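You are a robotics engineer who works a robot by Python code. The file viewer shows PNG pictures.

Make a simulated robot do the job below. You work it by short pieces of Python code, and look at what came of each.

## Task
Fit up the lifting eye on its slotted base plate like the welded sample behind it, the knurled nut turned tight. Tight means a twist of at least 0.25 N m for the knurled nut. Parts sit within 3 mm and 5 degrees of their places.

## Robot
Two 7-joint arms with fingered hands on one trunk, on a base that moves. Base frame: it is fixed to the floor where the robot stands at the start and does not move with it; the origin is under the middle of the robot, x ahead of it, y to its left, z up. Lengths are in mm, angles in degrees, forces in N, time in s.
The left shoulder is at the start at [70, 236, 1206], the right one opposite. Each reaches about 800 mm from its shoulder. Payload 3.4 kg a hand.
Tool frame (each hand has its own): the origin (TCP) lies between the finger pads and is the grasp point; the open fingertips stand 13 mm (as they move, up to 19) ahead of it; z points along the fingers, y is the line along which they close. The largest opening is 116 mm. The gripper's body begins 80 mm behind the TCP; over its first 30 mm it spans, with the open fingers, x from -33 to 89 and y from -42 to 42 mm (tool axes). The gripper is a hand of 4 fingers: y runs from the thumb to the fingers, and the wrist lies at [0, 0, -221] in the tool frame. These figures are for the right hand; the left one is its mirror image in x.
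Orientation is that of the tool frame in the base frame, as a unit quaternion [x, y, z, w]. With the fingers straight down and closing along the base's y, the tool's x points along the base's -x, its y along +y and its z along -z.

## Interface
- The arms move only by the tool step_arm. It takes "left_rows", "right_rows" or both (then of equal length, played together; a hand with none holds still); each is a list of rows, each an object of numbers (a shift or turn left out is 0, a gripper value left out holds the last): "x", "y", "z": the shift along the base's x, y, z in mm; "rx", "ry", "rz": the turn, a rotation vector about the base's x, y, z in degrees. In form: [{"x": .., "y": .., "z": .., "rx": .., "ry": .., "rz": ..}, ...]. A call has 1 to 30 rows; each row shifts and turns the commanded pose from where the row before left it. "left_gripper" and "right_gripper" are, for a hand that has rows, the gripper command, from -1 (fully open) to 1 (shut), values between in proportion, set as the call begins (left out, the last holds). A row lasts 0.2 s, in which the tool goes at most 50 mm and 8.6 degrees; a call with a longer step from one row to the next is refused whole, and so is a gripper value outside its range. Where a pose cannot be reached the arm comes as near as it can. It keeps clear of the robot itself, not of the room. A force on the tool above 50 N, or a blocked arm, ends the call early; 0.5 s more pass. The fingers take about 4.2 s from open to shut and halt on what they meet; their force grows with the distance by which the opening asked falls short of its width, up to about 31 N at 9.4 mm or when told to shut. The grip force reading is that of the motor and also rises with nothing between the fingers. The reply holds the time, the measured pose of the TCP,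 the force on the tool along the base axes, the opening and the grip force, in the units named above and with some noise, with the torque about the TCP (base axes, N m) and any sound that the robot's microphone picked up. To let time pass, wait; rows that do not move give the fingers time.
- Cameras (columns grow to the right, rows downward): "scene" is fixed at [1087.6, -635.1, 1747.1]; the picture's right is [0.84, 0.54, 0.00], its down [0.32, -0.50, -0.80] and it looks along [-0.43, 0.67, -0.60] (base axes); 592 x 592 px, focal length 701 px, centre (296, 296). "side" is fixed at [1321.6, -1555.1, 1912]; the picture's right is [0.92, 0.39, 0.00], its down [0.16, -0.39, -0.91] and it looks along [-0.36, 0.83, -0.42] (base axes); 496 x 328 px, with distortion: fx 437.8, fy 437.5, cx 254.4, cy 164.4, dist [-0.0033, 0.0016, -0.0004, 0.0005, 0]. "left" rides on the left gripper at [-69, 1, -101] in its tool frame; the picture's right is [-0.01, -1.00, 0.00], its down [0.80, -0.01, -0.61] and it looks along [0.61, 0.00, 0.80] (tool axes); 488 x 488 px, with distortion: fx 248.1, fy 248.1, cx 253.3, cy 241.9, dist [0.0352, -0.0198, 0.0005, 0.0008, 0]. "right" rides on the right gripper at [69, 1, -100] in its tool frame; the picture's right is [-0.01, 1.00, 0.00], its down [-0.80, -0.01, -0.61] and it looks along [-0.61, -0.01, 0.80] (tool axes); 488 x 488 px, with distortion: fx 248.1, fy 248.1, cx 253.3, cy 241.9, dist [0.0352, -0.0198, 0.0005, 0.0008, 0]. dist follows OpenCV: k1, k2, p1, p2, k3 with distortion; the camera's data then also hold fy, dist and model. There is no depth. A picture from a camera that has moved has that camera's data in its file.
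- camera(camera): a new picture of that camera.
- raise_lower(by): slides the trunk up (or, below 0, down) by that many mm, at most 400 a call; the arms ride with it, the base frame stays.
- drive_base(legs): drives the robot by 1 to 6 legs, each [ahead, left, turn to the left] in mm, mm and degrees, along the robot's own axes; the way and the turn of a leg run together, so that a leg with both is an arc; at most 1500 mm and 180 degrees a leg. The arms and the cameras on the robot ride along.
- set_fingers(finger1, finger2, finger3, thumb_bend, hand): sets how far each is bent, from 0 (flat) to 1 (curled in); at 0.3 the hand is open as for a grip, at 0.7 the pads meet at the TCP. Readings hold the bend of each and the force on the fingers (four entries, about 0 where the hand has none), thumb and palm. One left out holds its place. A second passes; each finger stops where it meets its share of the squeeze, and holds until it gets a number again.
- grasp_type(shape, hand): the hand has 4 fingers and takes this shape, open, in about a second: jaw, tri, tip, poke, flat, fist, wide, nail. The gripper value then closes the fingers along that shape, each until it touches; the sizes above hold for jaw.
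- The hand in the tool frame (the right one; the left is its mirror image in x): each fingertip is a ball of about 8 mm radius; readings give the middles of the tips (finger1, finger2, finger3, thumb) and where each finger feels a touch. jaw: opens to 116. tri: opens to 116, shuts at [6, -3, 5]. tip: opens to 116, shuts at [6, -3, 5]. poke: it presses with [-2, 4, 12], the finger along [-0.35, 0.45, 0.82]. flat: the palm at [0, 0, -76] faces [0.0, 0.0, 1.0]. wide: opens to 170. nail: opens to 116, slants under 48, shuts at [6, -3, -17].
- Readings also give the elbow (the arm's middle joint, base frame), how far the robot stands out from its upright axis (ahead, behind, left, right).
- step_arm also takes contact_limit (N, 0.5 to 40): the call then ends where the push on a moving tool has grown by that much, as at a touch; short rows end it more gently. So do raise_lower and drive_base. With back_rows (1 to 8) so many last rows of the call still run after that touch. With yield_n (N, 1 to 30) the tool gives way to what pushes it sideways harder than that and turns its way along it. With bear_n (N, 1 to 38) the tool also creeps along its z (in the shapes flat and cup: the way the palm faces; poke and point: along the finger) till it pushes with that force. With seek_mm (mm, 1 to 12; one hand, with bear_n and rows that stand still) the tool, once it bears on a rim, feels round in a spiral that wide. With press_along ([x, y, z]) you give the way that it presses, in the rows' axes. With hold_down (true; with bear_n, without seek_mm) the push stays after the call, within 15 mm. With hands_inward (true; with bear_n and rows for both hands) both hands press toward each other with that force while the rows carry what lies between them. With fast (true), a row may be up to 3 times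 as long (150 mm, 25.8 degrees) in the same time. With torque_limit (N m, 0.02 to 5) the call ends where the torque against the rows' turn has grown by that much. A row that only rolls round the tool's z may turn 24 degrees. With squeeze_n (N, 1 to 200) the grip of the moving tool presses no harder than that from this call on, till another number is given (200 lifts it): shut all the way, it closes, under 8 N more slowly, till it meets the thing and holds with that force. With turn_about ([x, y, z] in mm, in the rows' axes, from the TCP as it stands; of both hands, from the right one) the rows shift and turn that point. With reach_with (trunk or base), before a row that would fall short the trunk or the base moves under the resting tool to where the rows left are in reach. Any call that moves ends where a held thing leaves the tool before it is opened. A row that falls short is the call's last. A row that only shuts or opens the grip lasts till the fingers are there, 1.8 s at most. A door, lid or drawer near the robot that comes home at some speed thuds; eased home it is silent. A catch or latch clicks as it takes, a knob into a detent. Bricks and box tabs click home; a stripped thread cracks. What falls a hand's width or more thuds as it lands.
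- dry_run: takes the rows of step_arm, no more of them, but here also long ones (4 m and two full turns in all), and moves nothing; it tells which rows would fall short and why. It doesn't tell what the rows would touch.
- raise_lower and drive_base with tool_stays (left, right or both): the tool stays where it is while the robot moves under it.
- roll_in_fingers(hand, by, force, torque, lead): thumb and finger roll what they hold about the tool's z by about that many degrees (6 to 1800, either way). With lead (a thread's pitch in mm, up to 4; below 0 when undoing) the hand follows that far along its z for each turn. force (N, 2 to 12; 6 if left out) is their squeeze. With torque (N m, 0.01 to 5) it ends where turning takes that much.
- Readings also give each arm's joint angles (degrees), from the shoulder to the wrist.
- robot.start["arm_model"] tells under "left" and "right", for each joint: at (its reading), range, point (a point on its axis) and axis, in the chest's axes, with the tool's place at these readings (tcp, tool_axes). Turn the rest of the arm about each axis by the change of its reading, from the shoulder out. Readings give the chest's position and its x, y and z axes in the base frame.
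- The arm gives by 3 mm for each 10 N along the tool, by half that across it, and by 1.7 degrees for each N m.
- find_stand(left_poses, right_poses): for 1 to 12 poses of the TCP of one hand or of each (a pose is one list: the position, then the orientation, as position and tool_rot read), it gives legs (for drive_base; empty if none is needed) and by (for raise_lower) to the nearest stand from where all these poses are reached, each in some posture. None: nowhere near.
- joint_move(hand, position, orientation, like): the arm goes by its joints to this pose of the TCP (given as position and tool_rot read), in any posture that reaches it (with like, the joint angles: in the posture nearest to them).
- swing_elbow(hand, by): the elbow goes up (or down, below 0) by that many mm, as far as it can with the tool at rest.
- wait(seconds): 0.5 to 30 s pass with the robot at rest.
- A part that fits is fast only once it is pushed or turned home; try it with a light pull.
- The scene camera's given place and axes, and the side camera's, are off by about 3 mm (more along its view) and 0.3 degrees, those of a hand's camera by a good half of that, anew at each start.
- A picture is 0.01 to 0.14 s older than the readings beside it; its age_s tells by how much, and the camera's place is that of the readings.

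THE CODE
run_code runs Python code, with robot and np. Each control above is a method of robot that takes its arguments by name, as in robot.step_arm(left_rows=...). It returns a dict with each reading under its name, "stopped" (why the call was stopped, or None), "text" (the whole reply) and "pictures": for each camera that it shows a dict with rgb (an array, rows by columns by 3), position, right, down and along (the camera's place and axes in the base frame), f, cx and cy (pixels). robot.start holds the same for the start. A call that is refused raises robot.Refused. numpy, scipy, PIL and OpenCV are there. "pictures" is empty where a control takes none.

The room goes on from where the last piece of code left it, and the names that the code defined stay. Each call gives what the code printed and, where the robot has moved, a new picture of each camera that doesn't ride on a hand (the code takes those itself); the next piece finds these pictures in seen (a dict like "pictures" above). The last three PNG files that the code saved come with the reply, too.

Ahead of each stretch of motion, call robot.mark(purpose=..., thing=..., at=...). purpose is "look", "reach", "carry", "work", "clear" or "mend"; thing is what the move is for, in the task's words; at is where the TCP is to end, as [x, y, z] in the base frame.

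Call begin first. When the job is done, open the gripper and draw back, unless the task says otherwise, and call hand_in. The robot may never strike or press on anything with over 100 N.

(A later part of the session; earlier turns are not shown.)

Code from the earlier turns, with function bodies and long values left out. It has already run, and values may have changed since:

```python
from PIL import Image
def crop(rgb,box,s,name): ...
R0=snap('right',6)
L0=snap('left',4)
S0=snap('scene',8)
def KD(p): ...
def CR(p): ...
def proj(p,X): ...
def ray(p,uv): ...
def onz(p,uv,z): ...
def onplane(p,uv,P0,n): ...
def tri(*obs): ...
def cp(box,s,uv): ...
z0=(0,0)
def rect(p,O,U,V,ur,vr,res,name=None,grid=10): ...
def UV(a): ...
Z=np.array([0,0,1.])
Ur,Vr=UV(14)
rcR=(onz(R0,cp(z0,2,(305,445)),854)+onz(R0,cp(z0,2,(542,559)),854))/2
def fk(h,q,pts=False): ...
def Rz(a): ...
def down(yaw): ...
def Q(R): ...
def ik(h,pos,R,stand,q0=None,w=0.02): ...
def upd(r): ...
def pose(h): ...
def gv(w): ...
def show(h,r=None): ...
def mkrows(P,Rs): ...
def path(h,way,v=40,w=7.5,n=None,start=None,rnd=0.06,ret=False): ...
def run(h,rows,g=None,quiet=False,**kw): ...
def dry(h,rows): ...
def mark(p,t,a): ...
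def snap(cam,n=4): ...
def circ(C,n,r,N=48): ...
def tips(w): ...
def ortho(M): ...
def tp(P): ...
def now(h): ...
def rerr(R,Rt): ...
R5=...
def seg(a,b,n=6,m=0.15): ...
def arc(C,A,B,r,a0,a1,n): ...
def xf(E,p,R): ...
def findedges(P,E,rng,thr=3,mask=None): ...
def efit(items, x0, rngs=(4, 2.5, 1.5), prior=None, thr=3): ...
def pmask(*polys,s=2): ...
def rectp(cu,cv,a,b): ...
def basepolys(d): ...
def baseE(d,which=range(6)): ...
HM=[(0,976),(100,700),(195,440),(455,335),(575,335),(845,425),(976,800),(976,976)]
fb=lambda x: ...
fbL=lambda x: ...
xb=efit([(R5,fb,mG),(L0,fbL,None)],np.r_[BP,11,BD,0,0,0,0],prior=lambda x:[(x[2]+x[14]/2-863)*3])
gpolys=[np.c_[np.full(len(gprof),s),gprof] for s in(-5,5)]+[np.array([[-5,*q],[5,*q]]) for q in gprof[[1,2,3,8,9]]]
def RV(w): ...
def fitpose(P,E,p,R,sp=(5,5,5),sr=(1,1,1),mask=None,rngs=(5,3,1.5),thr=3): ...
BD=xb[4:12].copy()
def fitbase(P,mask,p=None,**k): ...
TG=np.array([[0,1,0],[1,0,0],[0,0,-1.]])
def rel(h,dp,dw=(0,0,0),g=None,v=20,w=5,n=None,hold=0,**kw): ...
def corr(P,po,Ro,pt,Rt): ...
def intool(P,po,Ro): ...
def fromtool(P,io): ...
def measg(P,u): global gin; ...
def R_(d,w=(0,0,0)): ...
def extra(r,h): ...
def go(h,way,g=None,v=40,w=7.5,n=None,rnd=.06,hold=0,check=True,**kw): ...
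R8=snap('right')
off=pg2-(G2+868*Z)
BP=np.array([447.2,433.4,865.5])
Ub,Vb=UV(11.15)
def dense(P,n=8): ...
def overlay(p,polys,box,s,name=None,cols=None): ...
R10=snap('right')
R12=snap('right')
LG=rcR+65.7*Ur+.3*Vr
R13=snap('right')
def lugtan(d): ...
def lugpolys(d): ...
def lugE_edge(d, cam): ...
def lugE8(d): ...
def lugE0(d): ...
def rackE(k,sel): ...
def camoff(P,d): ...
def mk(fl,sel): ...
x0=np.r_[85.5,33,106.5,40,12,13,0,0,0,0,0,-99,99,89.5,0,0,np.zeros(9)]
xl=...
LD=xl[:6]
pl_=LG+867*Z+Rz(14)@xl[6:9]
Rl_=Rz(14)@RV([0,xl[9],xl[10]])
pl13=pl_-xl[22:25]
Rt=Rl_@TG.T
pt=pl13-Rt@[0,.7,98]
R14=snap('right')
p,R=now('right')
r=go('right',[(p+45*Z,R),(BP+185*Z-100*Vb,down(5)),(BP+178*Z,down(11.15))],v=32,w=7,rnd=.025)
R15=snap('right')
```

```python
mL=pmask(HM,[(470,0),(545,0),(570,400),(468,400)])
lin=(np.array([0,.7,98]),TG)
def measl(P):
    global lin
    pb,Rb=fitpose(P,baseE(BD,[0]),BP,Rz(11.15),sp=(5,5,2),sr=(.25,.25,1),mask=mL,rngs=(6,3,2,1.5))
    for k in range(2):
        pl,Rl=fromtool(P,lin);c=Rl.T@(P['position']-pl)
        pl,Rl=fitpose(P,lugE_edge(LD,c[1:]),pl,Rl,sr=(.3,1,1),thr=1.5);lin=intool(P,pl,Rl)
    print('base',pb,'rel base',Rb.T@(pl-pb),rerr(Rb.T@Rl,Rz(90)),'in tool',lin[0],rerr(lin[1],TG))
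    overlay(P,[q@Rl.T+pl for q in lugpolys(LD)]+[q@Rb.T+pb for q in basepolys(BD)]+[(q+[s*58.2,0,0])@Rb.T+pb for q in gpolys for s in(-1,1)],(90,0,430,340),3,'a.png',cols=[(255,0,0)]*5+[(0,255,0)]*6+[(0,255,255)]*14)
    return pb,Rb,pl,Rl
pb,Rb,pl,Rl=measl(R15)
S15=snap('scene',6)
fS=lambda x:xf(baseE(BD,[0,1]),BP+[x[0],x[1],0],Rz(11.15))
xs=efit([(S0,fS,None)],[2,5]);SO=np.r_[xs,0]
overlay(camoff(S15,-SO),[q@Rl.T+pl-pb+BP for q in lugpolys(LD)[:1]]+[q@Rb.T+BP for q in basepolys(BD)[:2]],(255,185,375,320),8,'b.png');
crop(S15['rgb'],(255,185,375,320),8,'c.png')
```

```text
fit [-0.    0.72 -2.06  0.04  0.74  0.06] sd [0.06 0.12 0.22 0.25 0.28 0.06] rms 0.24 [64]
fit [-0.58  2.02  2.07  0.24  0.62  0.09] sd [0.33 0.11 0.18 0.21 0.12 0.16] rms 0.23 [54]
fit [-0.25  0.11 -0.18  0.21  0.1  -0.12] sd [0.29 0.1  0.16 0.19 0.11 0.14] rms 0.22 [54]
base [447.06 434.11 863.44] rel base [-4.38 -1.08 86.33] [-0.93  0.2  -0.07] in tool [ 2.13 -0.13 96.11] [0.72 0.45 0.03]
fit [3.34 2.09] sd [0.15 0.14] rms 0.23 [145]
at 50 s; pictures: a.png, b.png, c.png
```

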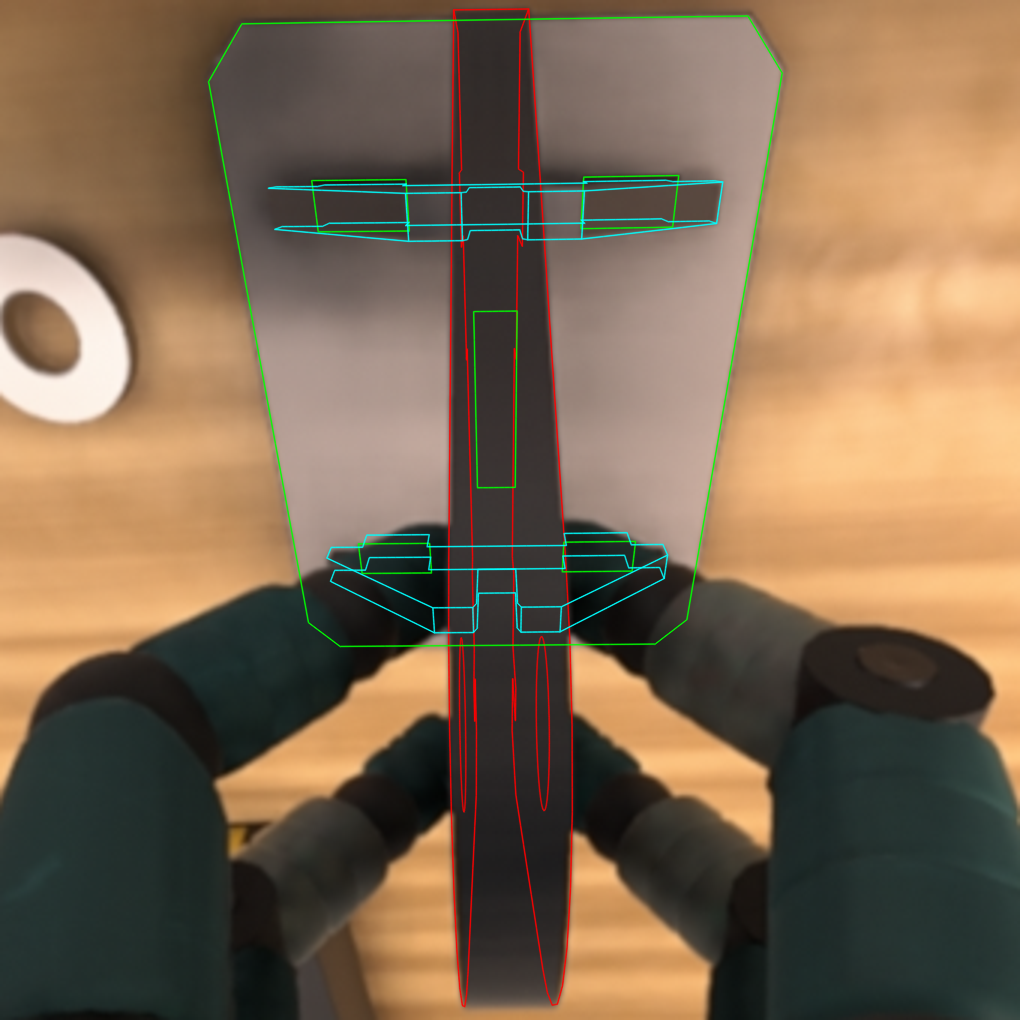

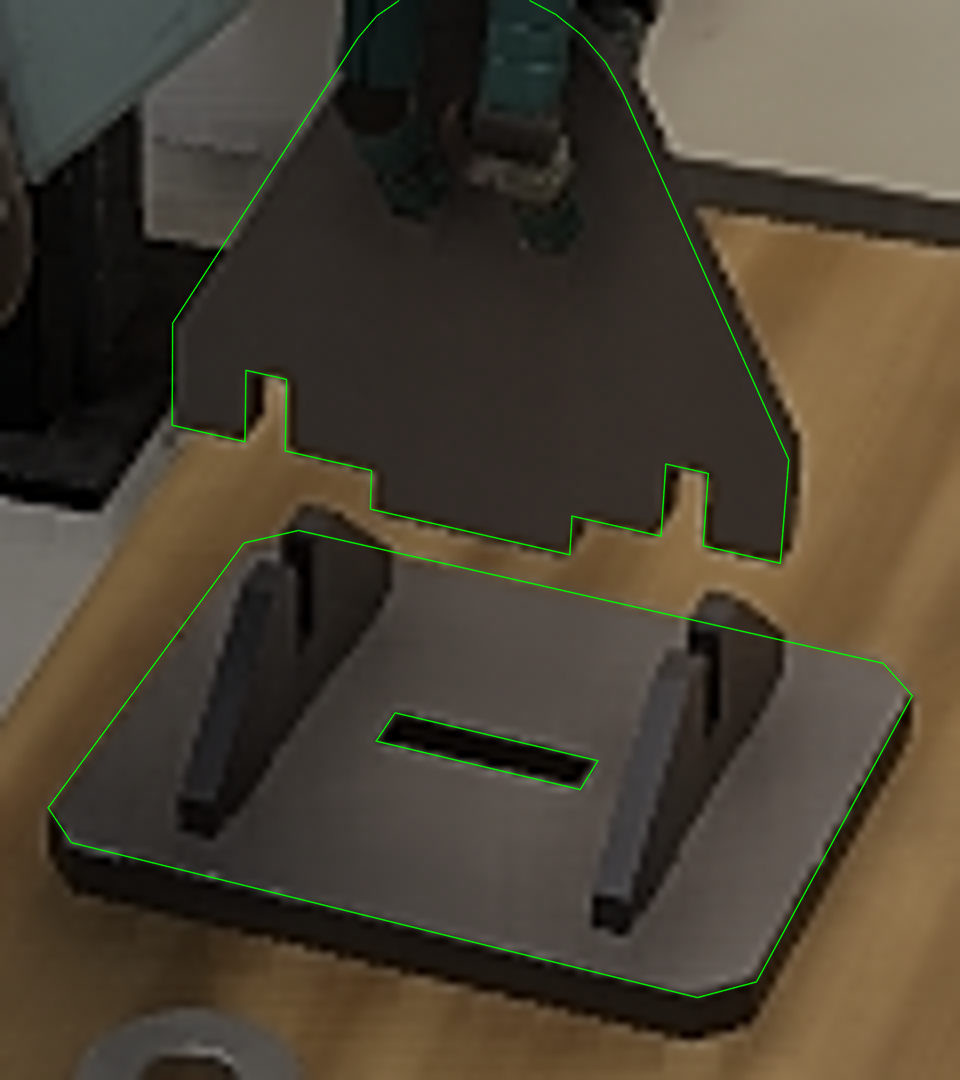

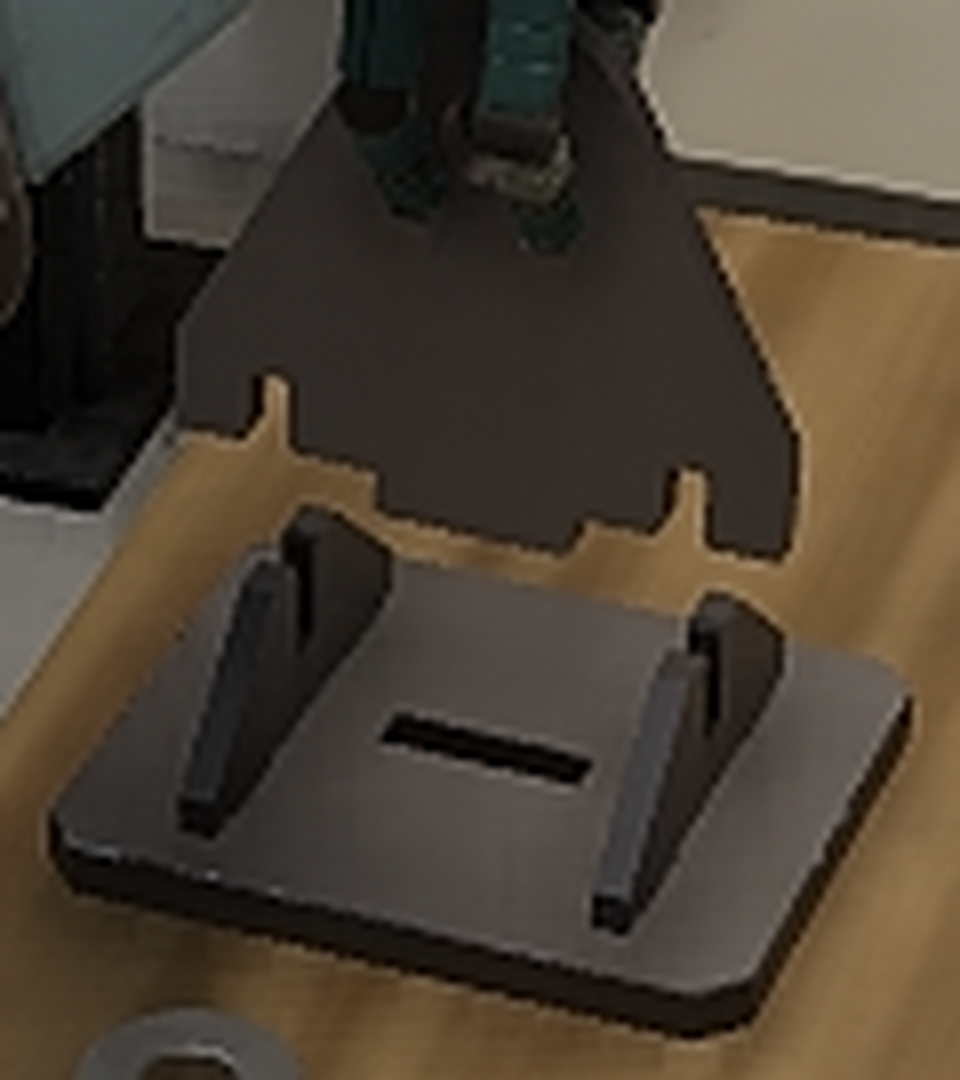

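```python
dp,dw=corr(R15,pl,Rl,pb+Rb@[-0.5,-.4,55],Rz(101.15));print(dp,dw)
r=rel('right',dp,dw*[1,.6,1],v=14)
R16=snap('right');pb,Rb,pl,Rl=measl(R16)
S16=snap('scene',6)
overlay(camoff(S16,-SO),[q@Rl.T+pl-pb+BP for q in lugpolys(LD)[:1]]+[q@Rb.T+BP for q in basepolys(BD)[:2]],(255,185,375,320),8,'b.png');
```

```text
[  2.01  -0.43 -31.34] [ 1.06 -0.76  0.  ]
t 51.5 stop None | right [447.7, 432.5, 1014.6] [-0.096, 0.995, 0.006, 0.0] F [-0.1, 0.0, -16.8] T [0.0, -0.03, 0.02] w 8.4 ff [27.7, 27.8, 27.8, 0.1, 27.6, 0.1] q [83.4, 37.3, -76.9, 116.9, 89.2, -99.8, -4.9]
fit [ 0.21 -0.   -1.43  0.03  0.26 -0.08] sd [0.18 0.13 0.18 0.25 0.22 0.08] rms 0.17 [42]
fit [-0.14 -0.01  0.18 -0.05  0.11  0.03] sd [0.35 0.1  0.15 0.18 0.12 0.18] rms 0.20 [52]
fit [ 0.01 -0.01  0.   -0.02 -0.    0.  ] sd [0.34 0.1  0.15 0.18 0.12 0.17] rms 0.20 [52]
base [447.4  433.44 864.07] rel base [-1.29 -1.01 54.62] [-0.32  0.02  0.03] in tool [ 2.11 -0.26 95.92] [ 0.82  0.37 -0.01]
at 52 s; pictures: scene, side, a.png, b.png
```

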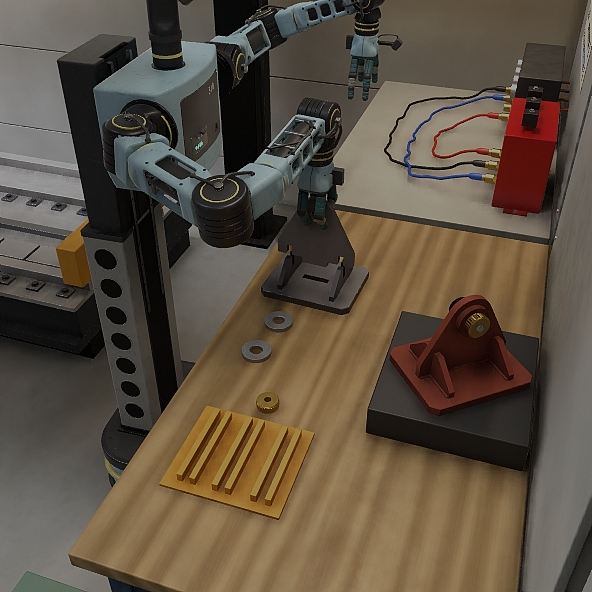

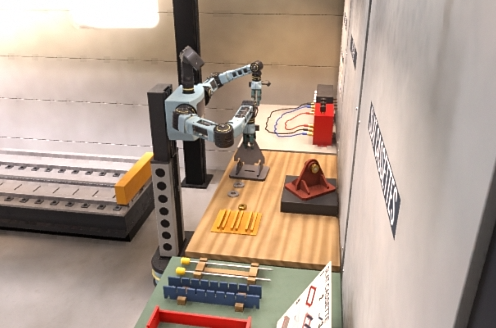

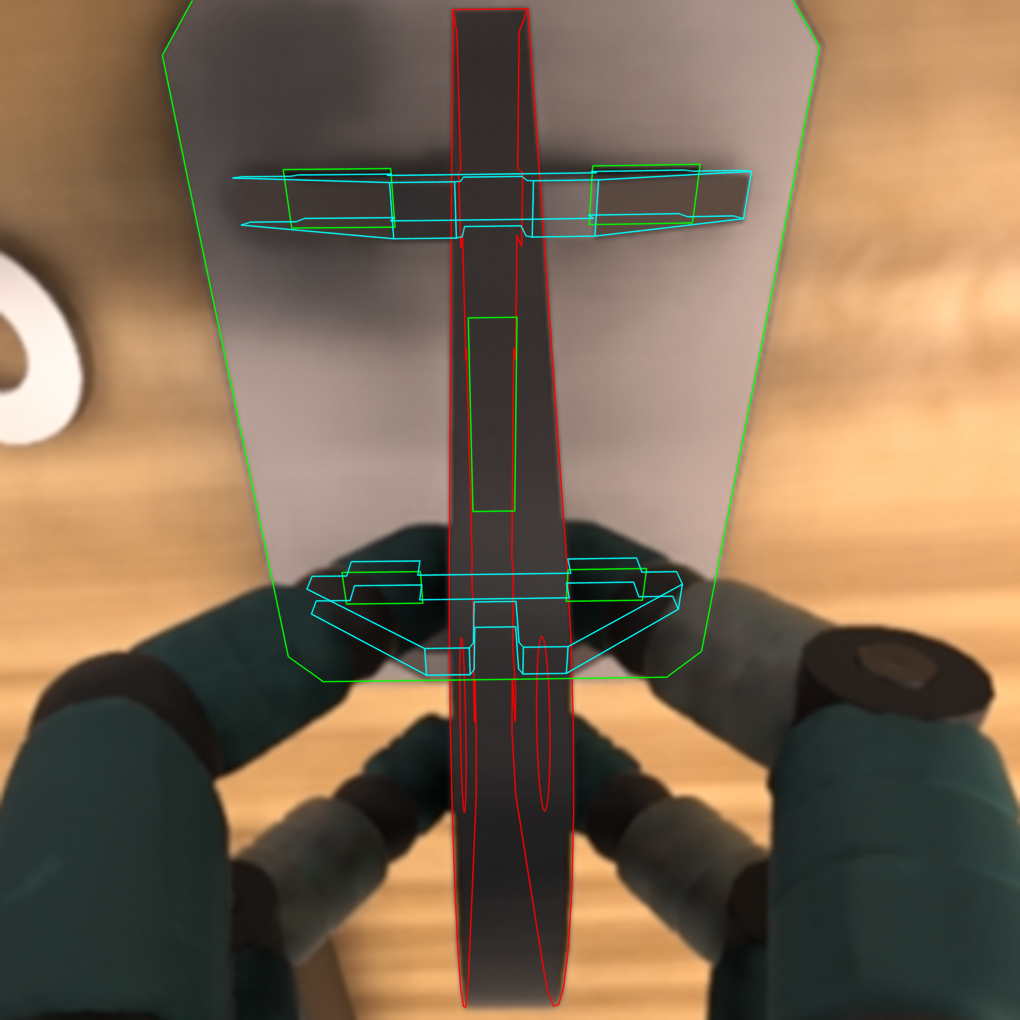

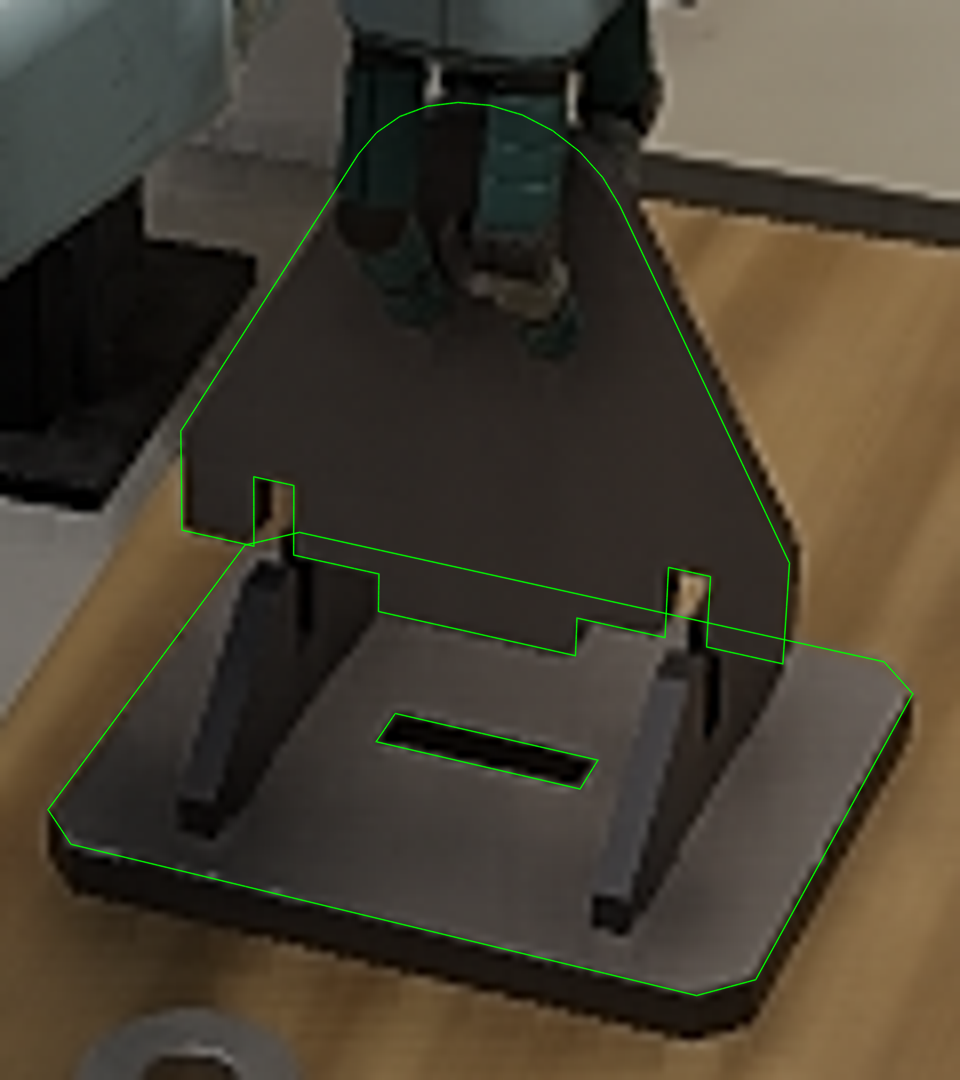

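```python
r=run('right',[R_(0.7*Ub+.6*Vb-2*Z)]+[R_(-3.5*Z)]*14+[R_(-2*Z)]*6,contact_limit=14);extra(r,'right')
R17=snap('right');crop(R17['rgb'],(0,0,488,488),2,'c.png')
S17=snap('scene',6);crop(S17['rgb'],(255,185,375,320),8,'b.png')
pb,Rb,pl,Rl=measl(R17)
```

```text
t 56.1 stop stopped in row 21 (right hand): the force on the tool changed by as much as was asked; the commanded pose now lies on the row's line, as far along as the tool got | right [447.7, 434.4, 961.0] [-0.097, 0.995, 0.006, 0.004] F [-1.2, -2.0, -11.9] T [-0.04, -0.08, -0.03] w 8.3 ff [28.1, 27.7, 29.5, 0.0, 28.4, 0.0] q [78.1, 37.4, -81.7, 116.7, 81.5, -94.4, -5.7]
    stopped in row 21 (right hand): the force on the tool changed by as much as was asked; the commanded pose now lies on the row's line, as far along as the tool got
fit [-0.63  0.81  0.08  0.    0.35 -0.03] sd [0.26 0.18 0.16 0.28 0.21 0.09] rms 0.33 [33]
fit [-1.18 -0.22  0.42 -0.48  0.78  0.08] sd [0.39 0.12 0.19 0.22 0.14 0.2 ] rms 0.31 [53]
fit [ 0.01 -0.02  0.03 -0.04 -0.01  0.  ] sd [0.38 0.09 0.15 0.17 0.13 0.2 ] rms 0.27 [54]
base [446.42 434.08 865.58] rel base [0.77 0.22 0.62] [-1.01 -1.05  0.08] in tool [ 1.86 -1.41 95.46] [ 1.6  -0.15 -0.1 ]
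at 56 s; pictures: scene, side, c.png, b.png, a.png
```

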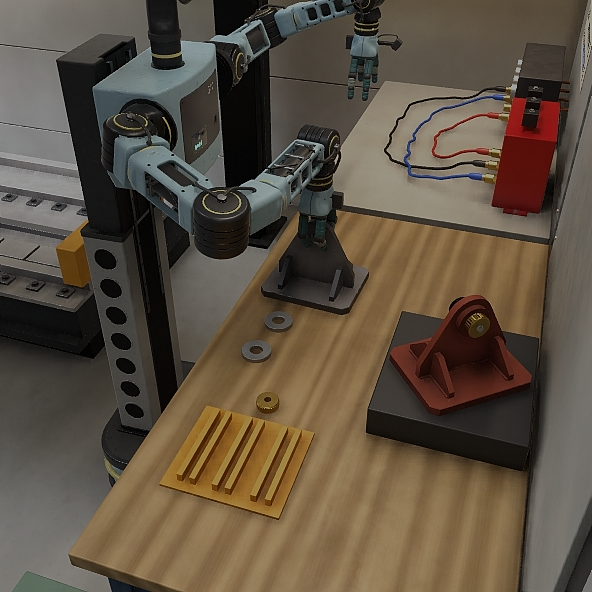

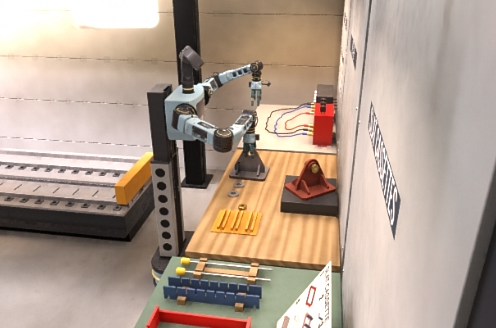

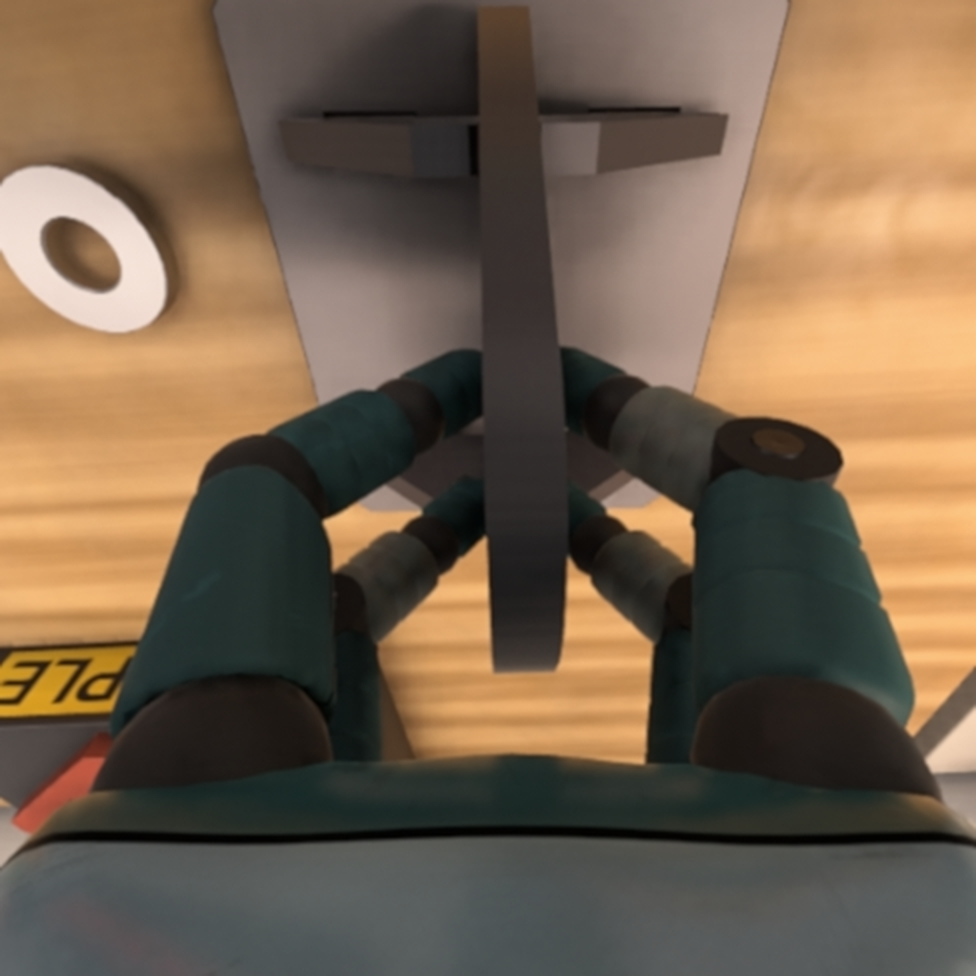

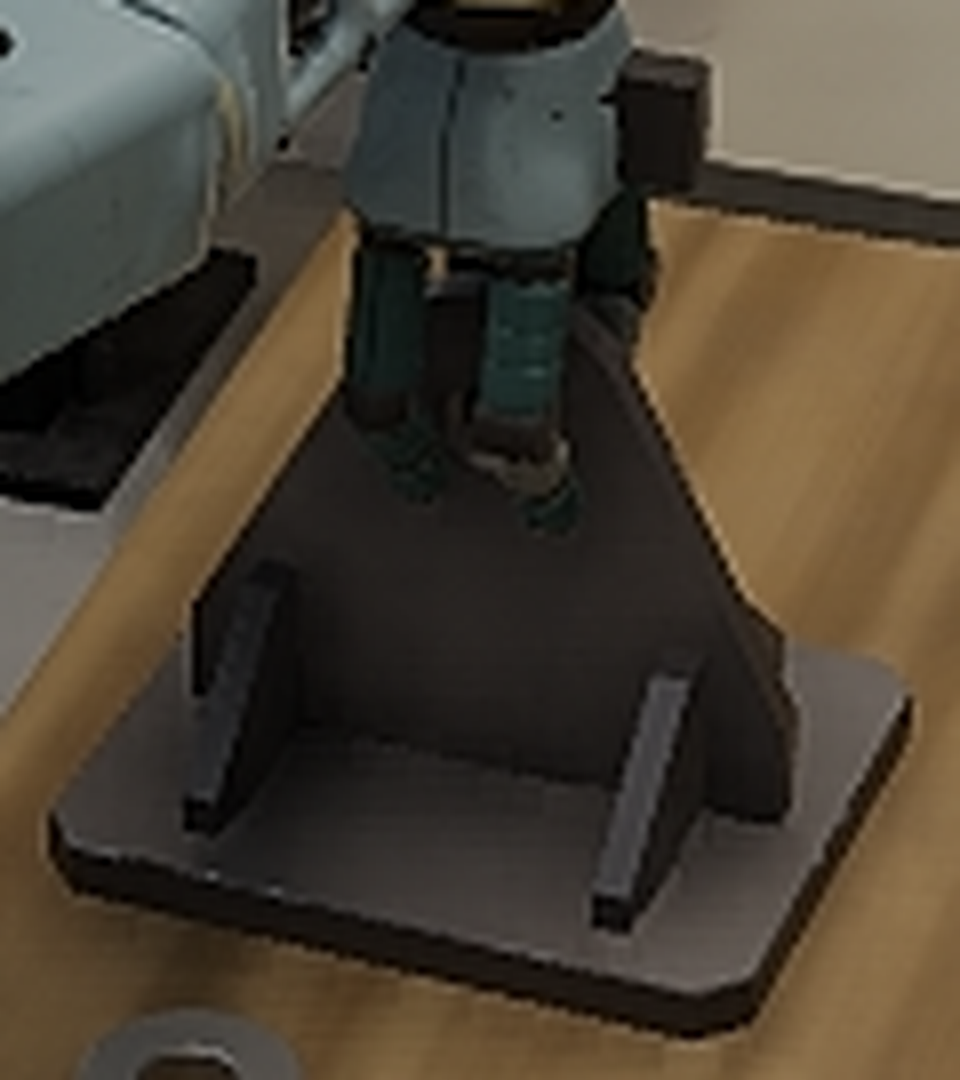

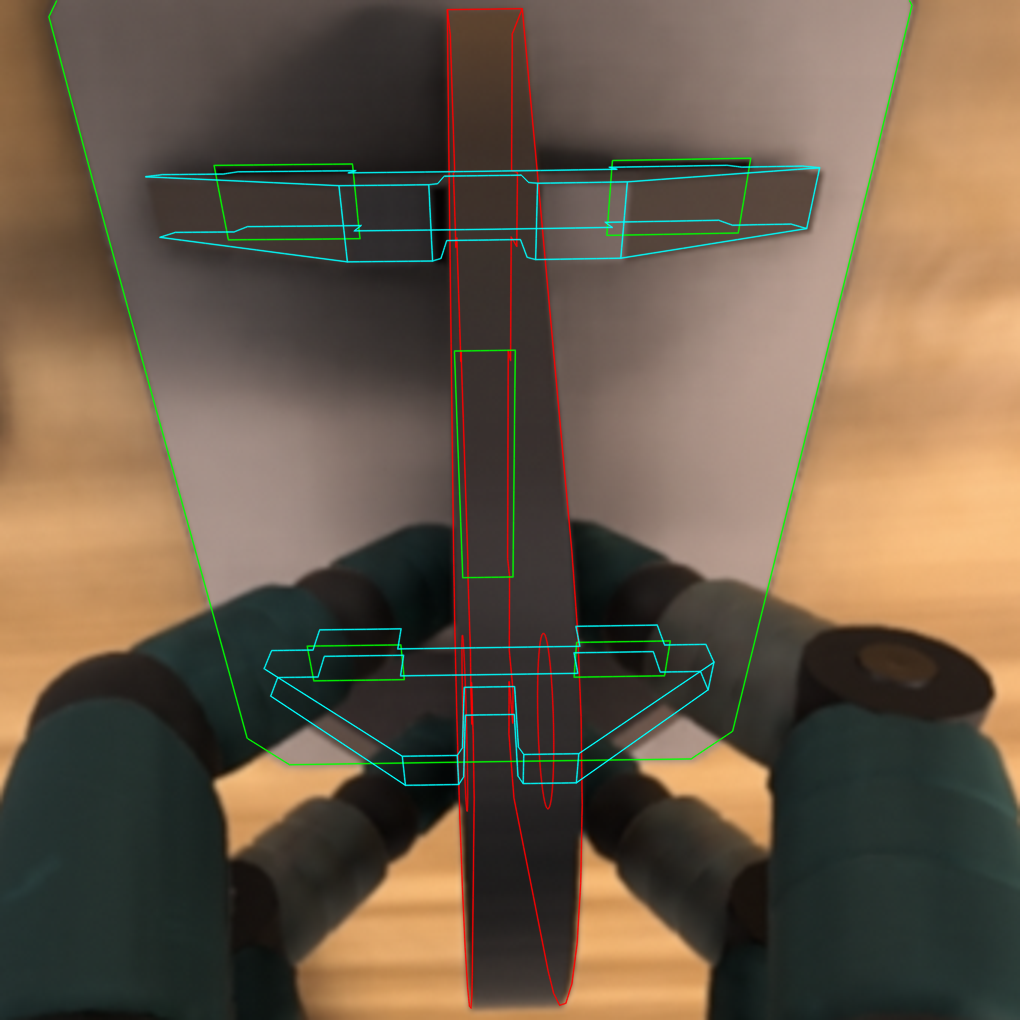

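```python
X1=np.array([1.,0,0]);Y1=np.array([0,1.,0])
def ringE(c,ro,ri): return np.vstack([arc(c,X1,Y1,ro,0,350,36),arc(c,X1,Y1,ri,0,340,18)])
R15c=camoff(R15,BP-[447.06,434.11,863.44]);R17c=camoff(R17,BP-[446.42,434.08,865.58]);L0c=camoff(L0,BP-(xb[:3]+xb[12:15]));S0c=camoff(S0,-SO);R10c=camoff(R10,BP-[447.72,434.09,864.88]);S17c=camoff(S17,-SO)
fr=lambda x:ringE(x[:3],x[3],x[4])
xr1=efit([(R15c,fr,None),(R17c,fr,None),(L0c,fr,None),(S0c,fr,None),(R10c,fr,pmask([(575,500),(700,500),(700,650),(625,625)]))],[456,277,860,29,13],rngs=(5,3,2,1.5))
xr2=efit([(R15c,fr,None),(R0,fr,None),(S0c,fr,None),(R10c,fr,None)],[471,178,860,29,13],rngs=(4,3,2,1.5))
print('nut',tri((S17c,(267.2,399)),(R0,cp(z0,2,(561,488))),(R5,cp(z0,2,(499,746)))))
print('pin top',tri((S0c,cp((300,185),20,(402,235))),(L0c,cp(z0,2,(157,371)))))
ims=[overlay(P,[circ(xr1[:3]-k*Z,Z,rr) for k in(0,8) for rr in xr1[3:]],b,s) for P,b,s in[(R17c,(0,70,100,170),5),(S0c,(254,297,304,347),10)]]
ims2=[overlay(R10c,[circ(x[:3]-k*Z,Z,rr) for k in(0,8) for rr in xr1[3:] for x in (xr1,xr2)],(235,275,335,375),5),np.array(Image.fromarray(R12['rgb']).crop((235,290,335,390)).resize((500,500),Image.BICUBIC))]
Image.fromarray(np.vstack([np.hstack(ims),np.hstack(ims2)])).save('a.png')
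crop(L0['rgb'],(60,140,130,200),12,'b.png')
```

```text
fit [455.44 275.7  860.32  28.74  13.07] sd [0.05 0.08 0.11 0.04 0.06] rms 0.35 [54, 47, 54, 54, 42]
fit [469.96 176.81 860.21  28.7   12.51] sd [0.11 0.12 0.11 0.1  0.13] rms 0.41 [29, 54, 54, 54]
nut (array([568.6 ,  73.91, 866.1 ]), [0.97, 1.08, 1.58])
pin top (array([310.26, 675.47, 915.17]), [0.29, 0.29])
at 56 s; pictures: a.png, b.png
```

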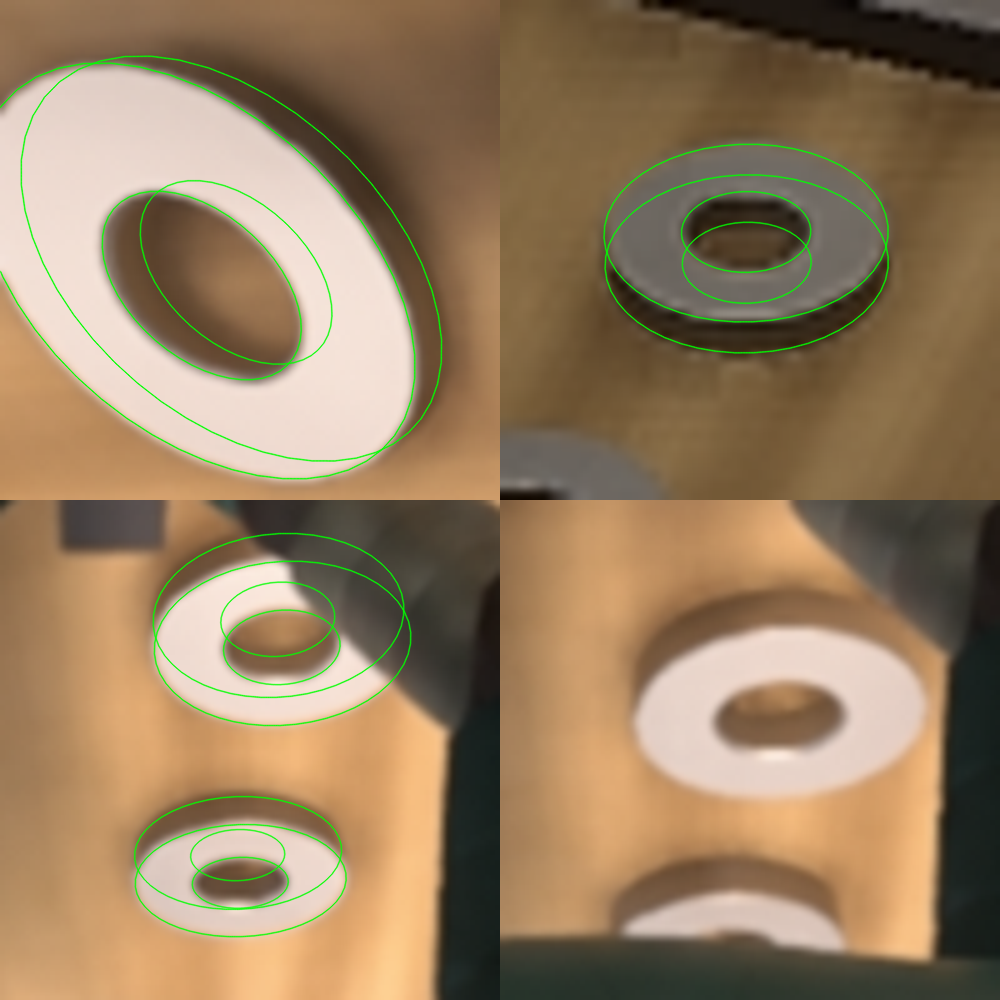

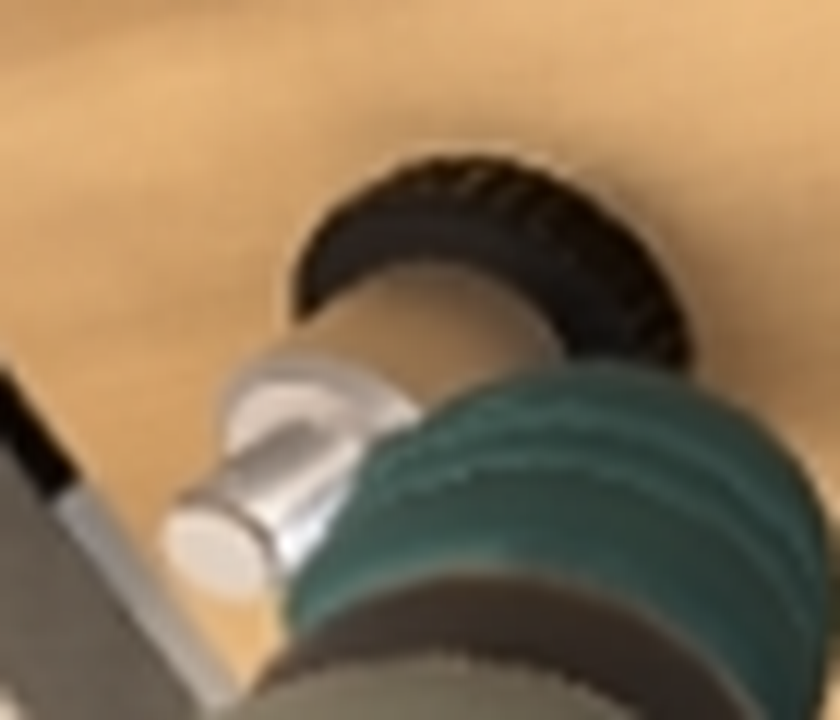

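```python
r=run('right',[R_(-2.5*Z)])
p,R=now('right')
mark('clear','lug plate',p+85*Z)
r=run('right',[{'x':0.}],gv(32))
RG1=xr1[:3].copy();RG2=xr2[:3].copy();TZ=852.3;PIN=np.array([310.3,675.5,TZ])
mark('reach','first cheek ring',RG1+5*Z)
r=go('right',[(p+92*Z,R),(p+92*Z-90*Vb-15*Ub,R),(RG1+120*Z,down(11.15)),(RG1+45*Z,down(11.15))],gv(66),rnd=.05)
R18=snap('right');crop(R18['rgb'],(0,0,488,488),2,'a.png')
for yaw in (11,):
    dry('right',path('right',[(RG1+190*Z,down(yaw)),(PIN+190*Z-100*Vb,down(yaw)),(PIN+100*Z,down(yaw)),(PIN+25*Z,down(yaw))],start=now('right'),rnd=.02))
    for s in(-19,19): dry('right',path('right',[(RG1+190*Z,down(yaw)),(PIN+190*Z-100*Vb,down(yaw)),(PIN+40*Z+s*Ub,down(yaw))],start=now('right'),rnd=.02))
```

```text
t 56.6 stop None | right [447.7, 434.2, 960.8] [-0.097, 0.995, 0.006, 0.005] F [-2.0, -1.8, -6.8] T [-0.03, -0.04, -0.04] w 8.3 ff [28.9, 28.5, 29.6, 0.0, 28.6, 0.1] q [78.0, 37.5, -81.7, 116.7, 81.3, -94.3, -5.8]
t 58.7 stop None | right [447.6, 433.9, 960.8] [-0.097, 0.995, 0.007, 0.003] F [0.3, 0.9, 0.0] T [-0.01, -0.02, 0.01] w 31.8 ff [0.1, 0.0, 0.1, 0.1, 0.0, 0.0] q [77.9, 37.6, -81.5, 116.7, 81.4, -94.3, -6.0]
t 62.1 stop None | right [451.1, 275.8, 901.3] [-0.097, 0.995, 0.003, -0.001] F [0.6, -0.3, -0.3] T [0.01, 0.04, 0.04] w 66.2 ff [0.0, 0.1, 0.0, 0.0, 0.0, 0.0] q [66.1, 71.6, -81.6, 130.9, 75.1, -83.8, -24.4]
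   eff [453.48 277.39 901.68] err [-1.96  1.7  -3.64] [0.29 0.07 0.06]
20 rows: every row is in reach
right fingertips at the last pose, as now bent (base frame): [[285.0, 710.0, 872.0], [322.0, 717.0, 872.0], [338.0, 637.0, 872.0], [300.0, 629.0, 872.0]]
19 rows: every row is in reach
right fingertips at the last pose, as now bent (base frame): [[266.0, 707.0, 887.0], [303.0, 714.0, 887.0], [319.0, 633.0, 887.0], [282.0, 626.0, 887.0]]
19 rows: every row is in reach
right fingertips at the last pose, as now bent (base frame): [[303.0, 714.0, 887.0], [341.0, 721.0, 887.0], [356.0, 641.0, 887.0], [319.0, 634.0, 887.0]]
at 62 s; pictures: scene, side, a.png
```

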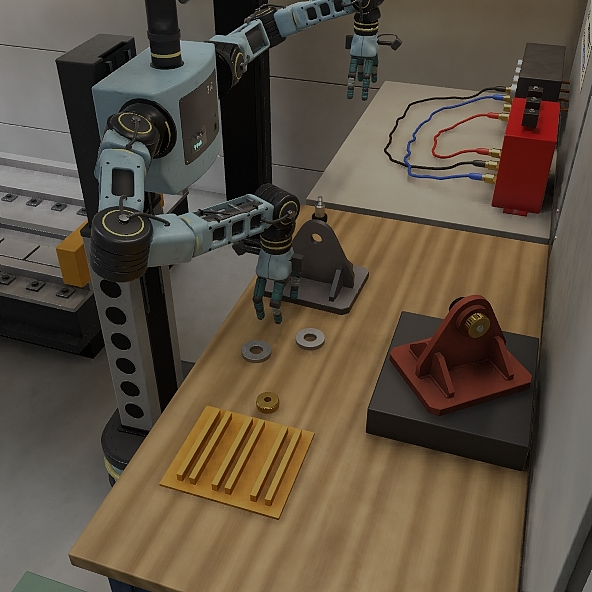

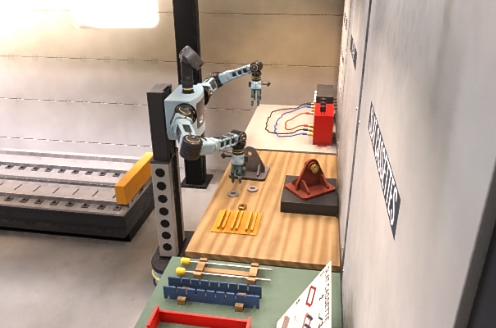

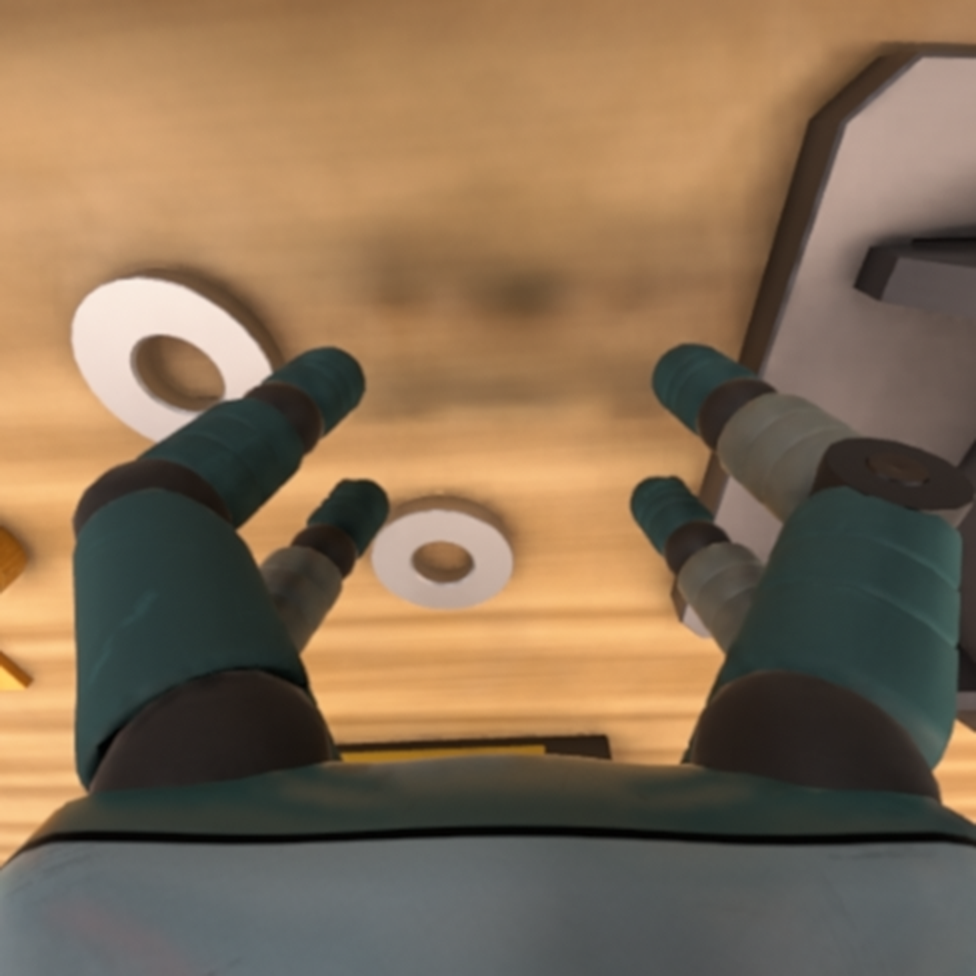

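```python
S18=snap('scene',6);S18c=camoff(S18,-SO);R18=snap('right')
c=onz(R18,cp(z0,2,(443,562)),860.3);print(c,onz(S18c,(310,337),860.3))
fr2=lambda x:ringE(x[:3],28.7,13.0)
x=efit([(R18,fr2,pmask([(300,470),(395,470),(395,520),(365,570),(300,570)]))],c)
xS=efit([(S18c,fr2,None)],c,prior=lambda x:[x[2]-860.3])
d=np.abs(S18['rgb'].astype(int)-S17['rgb'].astype(int)).sum(2).clip(0,255).astype(np.uint8)
Image.fromarray(d).resize((888,888)).save('a.png');crop(S18['rgb'],(225,185,385,420),5,'b.png')
```

```text
[535.52 266.15 860.3 ] [538.31 264.34 860.3 ]
fit [537.54 266.02 859.31] sd [0.61 0.14 0.58] rms 0.54 [49]
fit [537.71 264.31 860.26] sd [0.25 0.36 0.3 ] rms 0.21 [54]
at 62 s; pictures: a.png, b.png
```

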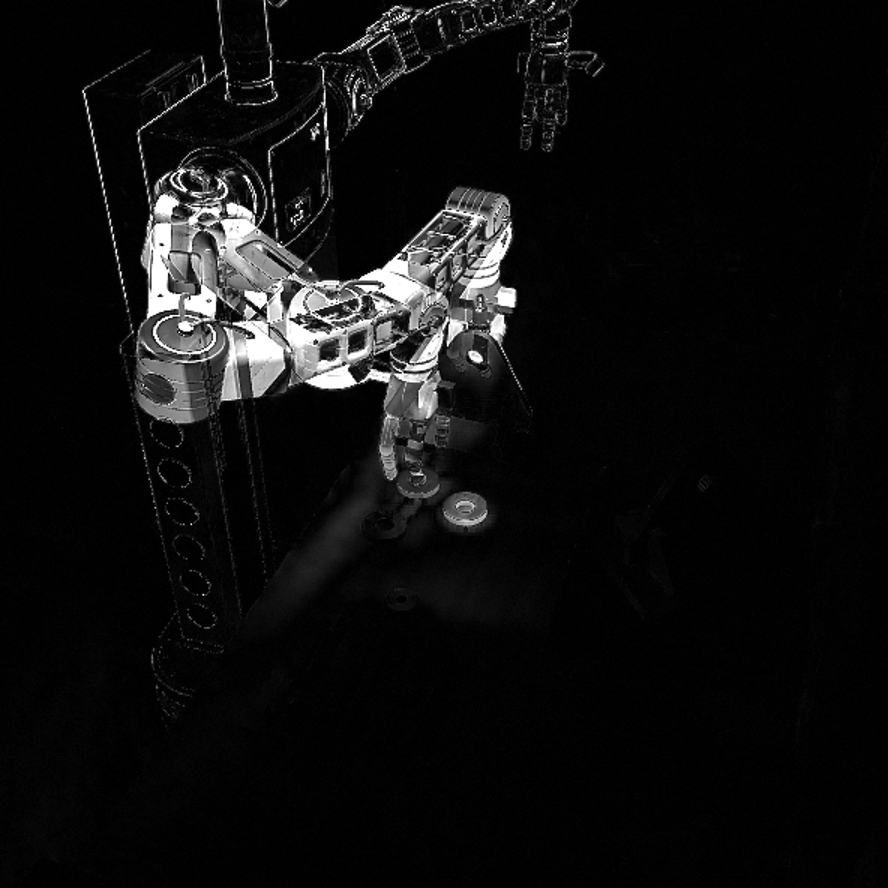

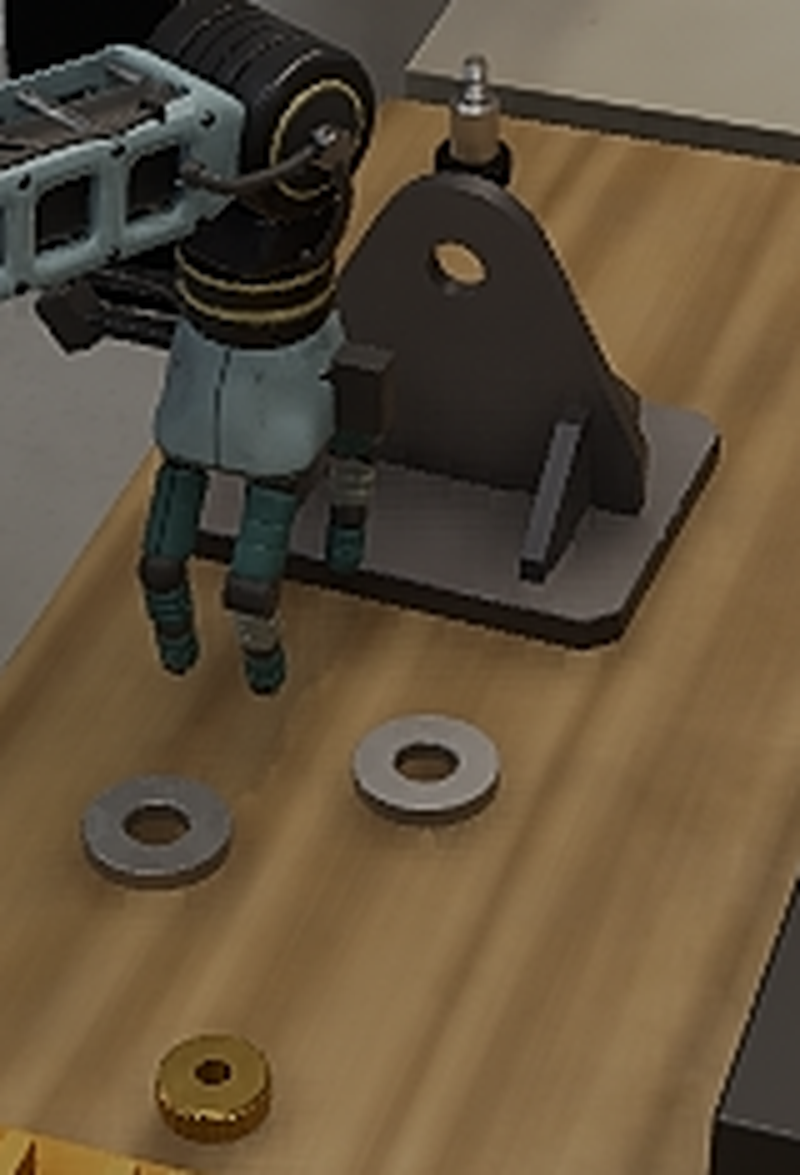

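```python
RG1=np.array([536.5,265.5,860.3])
mark('reach','first cheek ring',RG1+5*Z)
r=go('right',[(RG1+22*Z,down(11.15))],v=28)
R19=snap('right')
def fitring(P,c,mask=None):
    # top face; skip the outer arc on the camera's side, where the rim shows
    p,R=tp(P);A=R[:,0];B=R[:,1]
    f=lambda x:np.vstack([arc(x[:3],A,B,28.7,0,350,36),arc(x[:3],A,B,13,0,340,18)])
    x=efit([(P,f,mask)],c,rngs=(6,3,2,1.5));print('in tool',R.T@(x-p))
    overlay(P,[circ(x+k*R[:,2],R[:,2],rr) for k in(0,8) for rr in (28.7,13)],(130,110,380,300),4,'a.png')
    return x
x=fitring(R19,RG1)
```

```text
t 63.5 stop None | right [537.2, 262.2, 882.4] [-0.099, 0.995, -0.002, -0.001] F [0.4, -0.1, 0.3] T [0.01, 0.03, 0.01] w 66.2 ff [0.0, 0.1, 0.0, 0.0, 0.0, 0.0] q [66.0, 65.4, -80.3, 111.1, 76.4, -82.3, -38.3]
   eff [537.2  262.   880.96] err [ 0.7  -3.5  -1.34] [-0.22  0.16  0.16]
fit [536.66 264.   859.52] sd [0.2  0.1  0.33] rms 0.58 [54]
in tool [ 0.06  2.14 21.43]
at 63 s; pictures: scene, side, a.png
```

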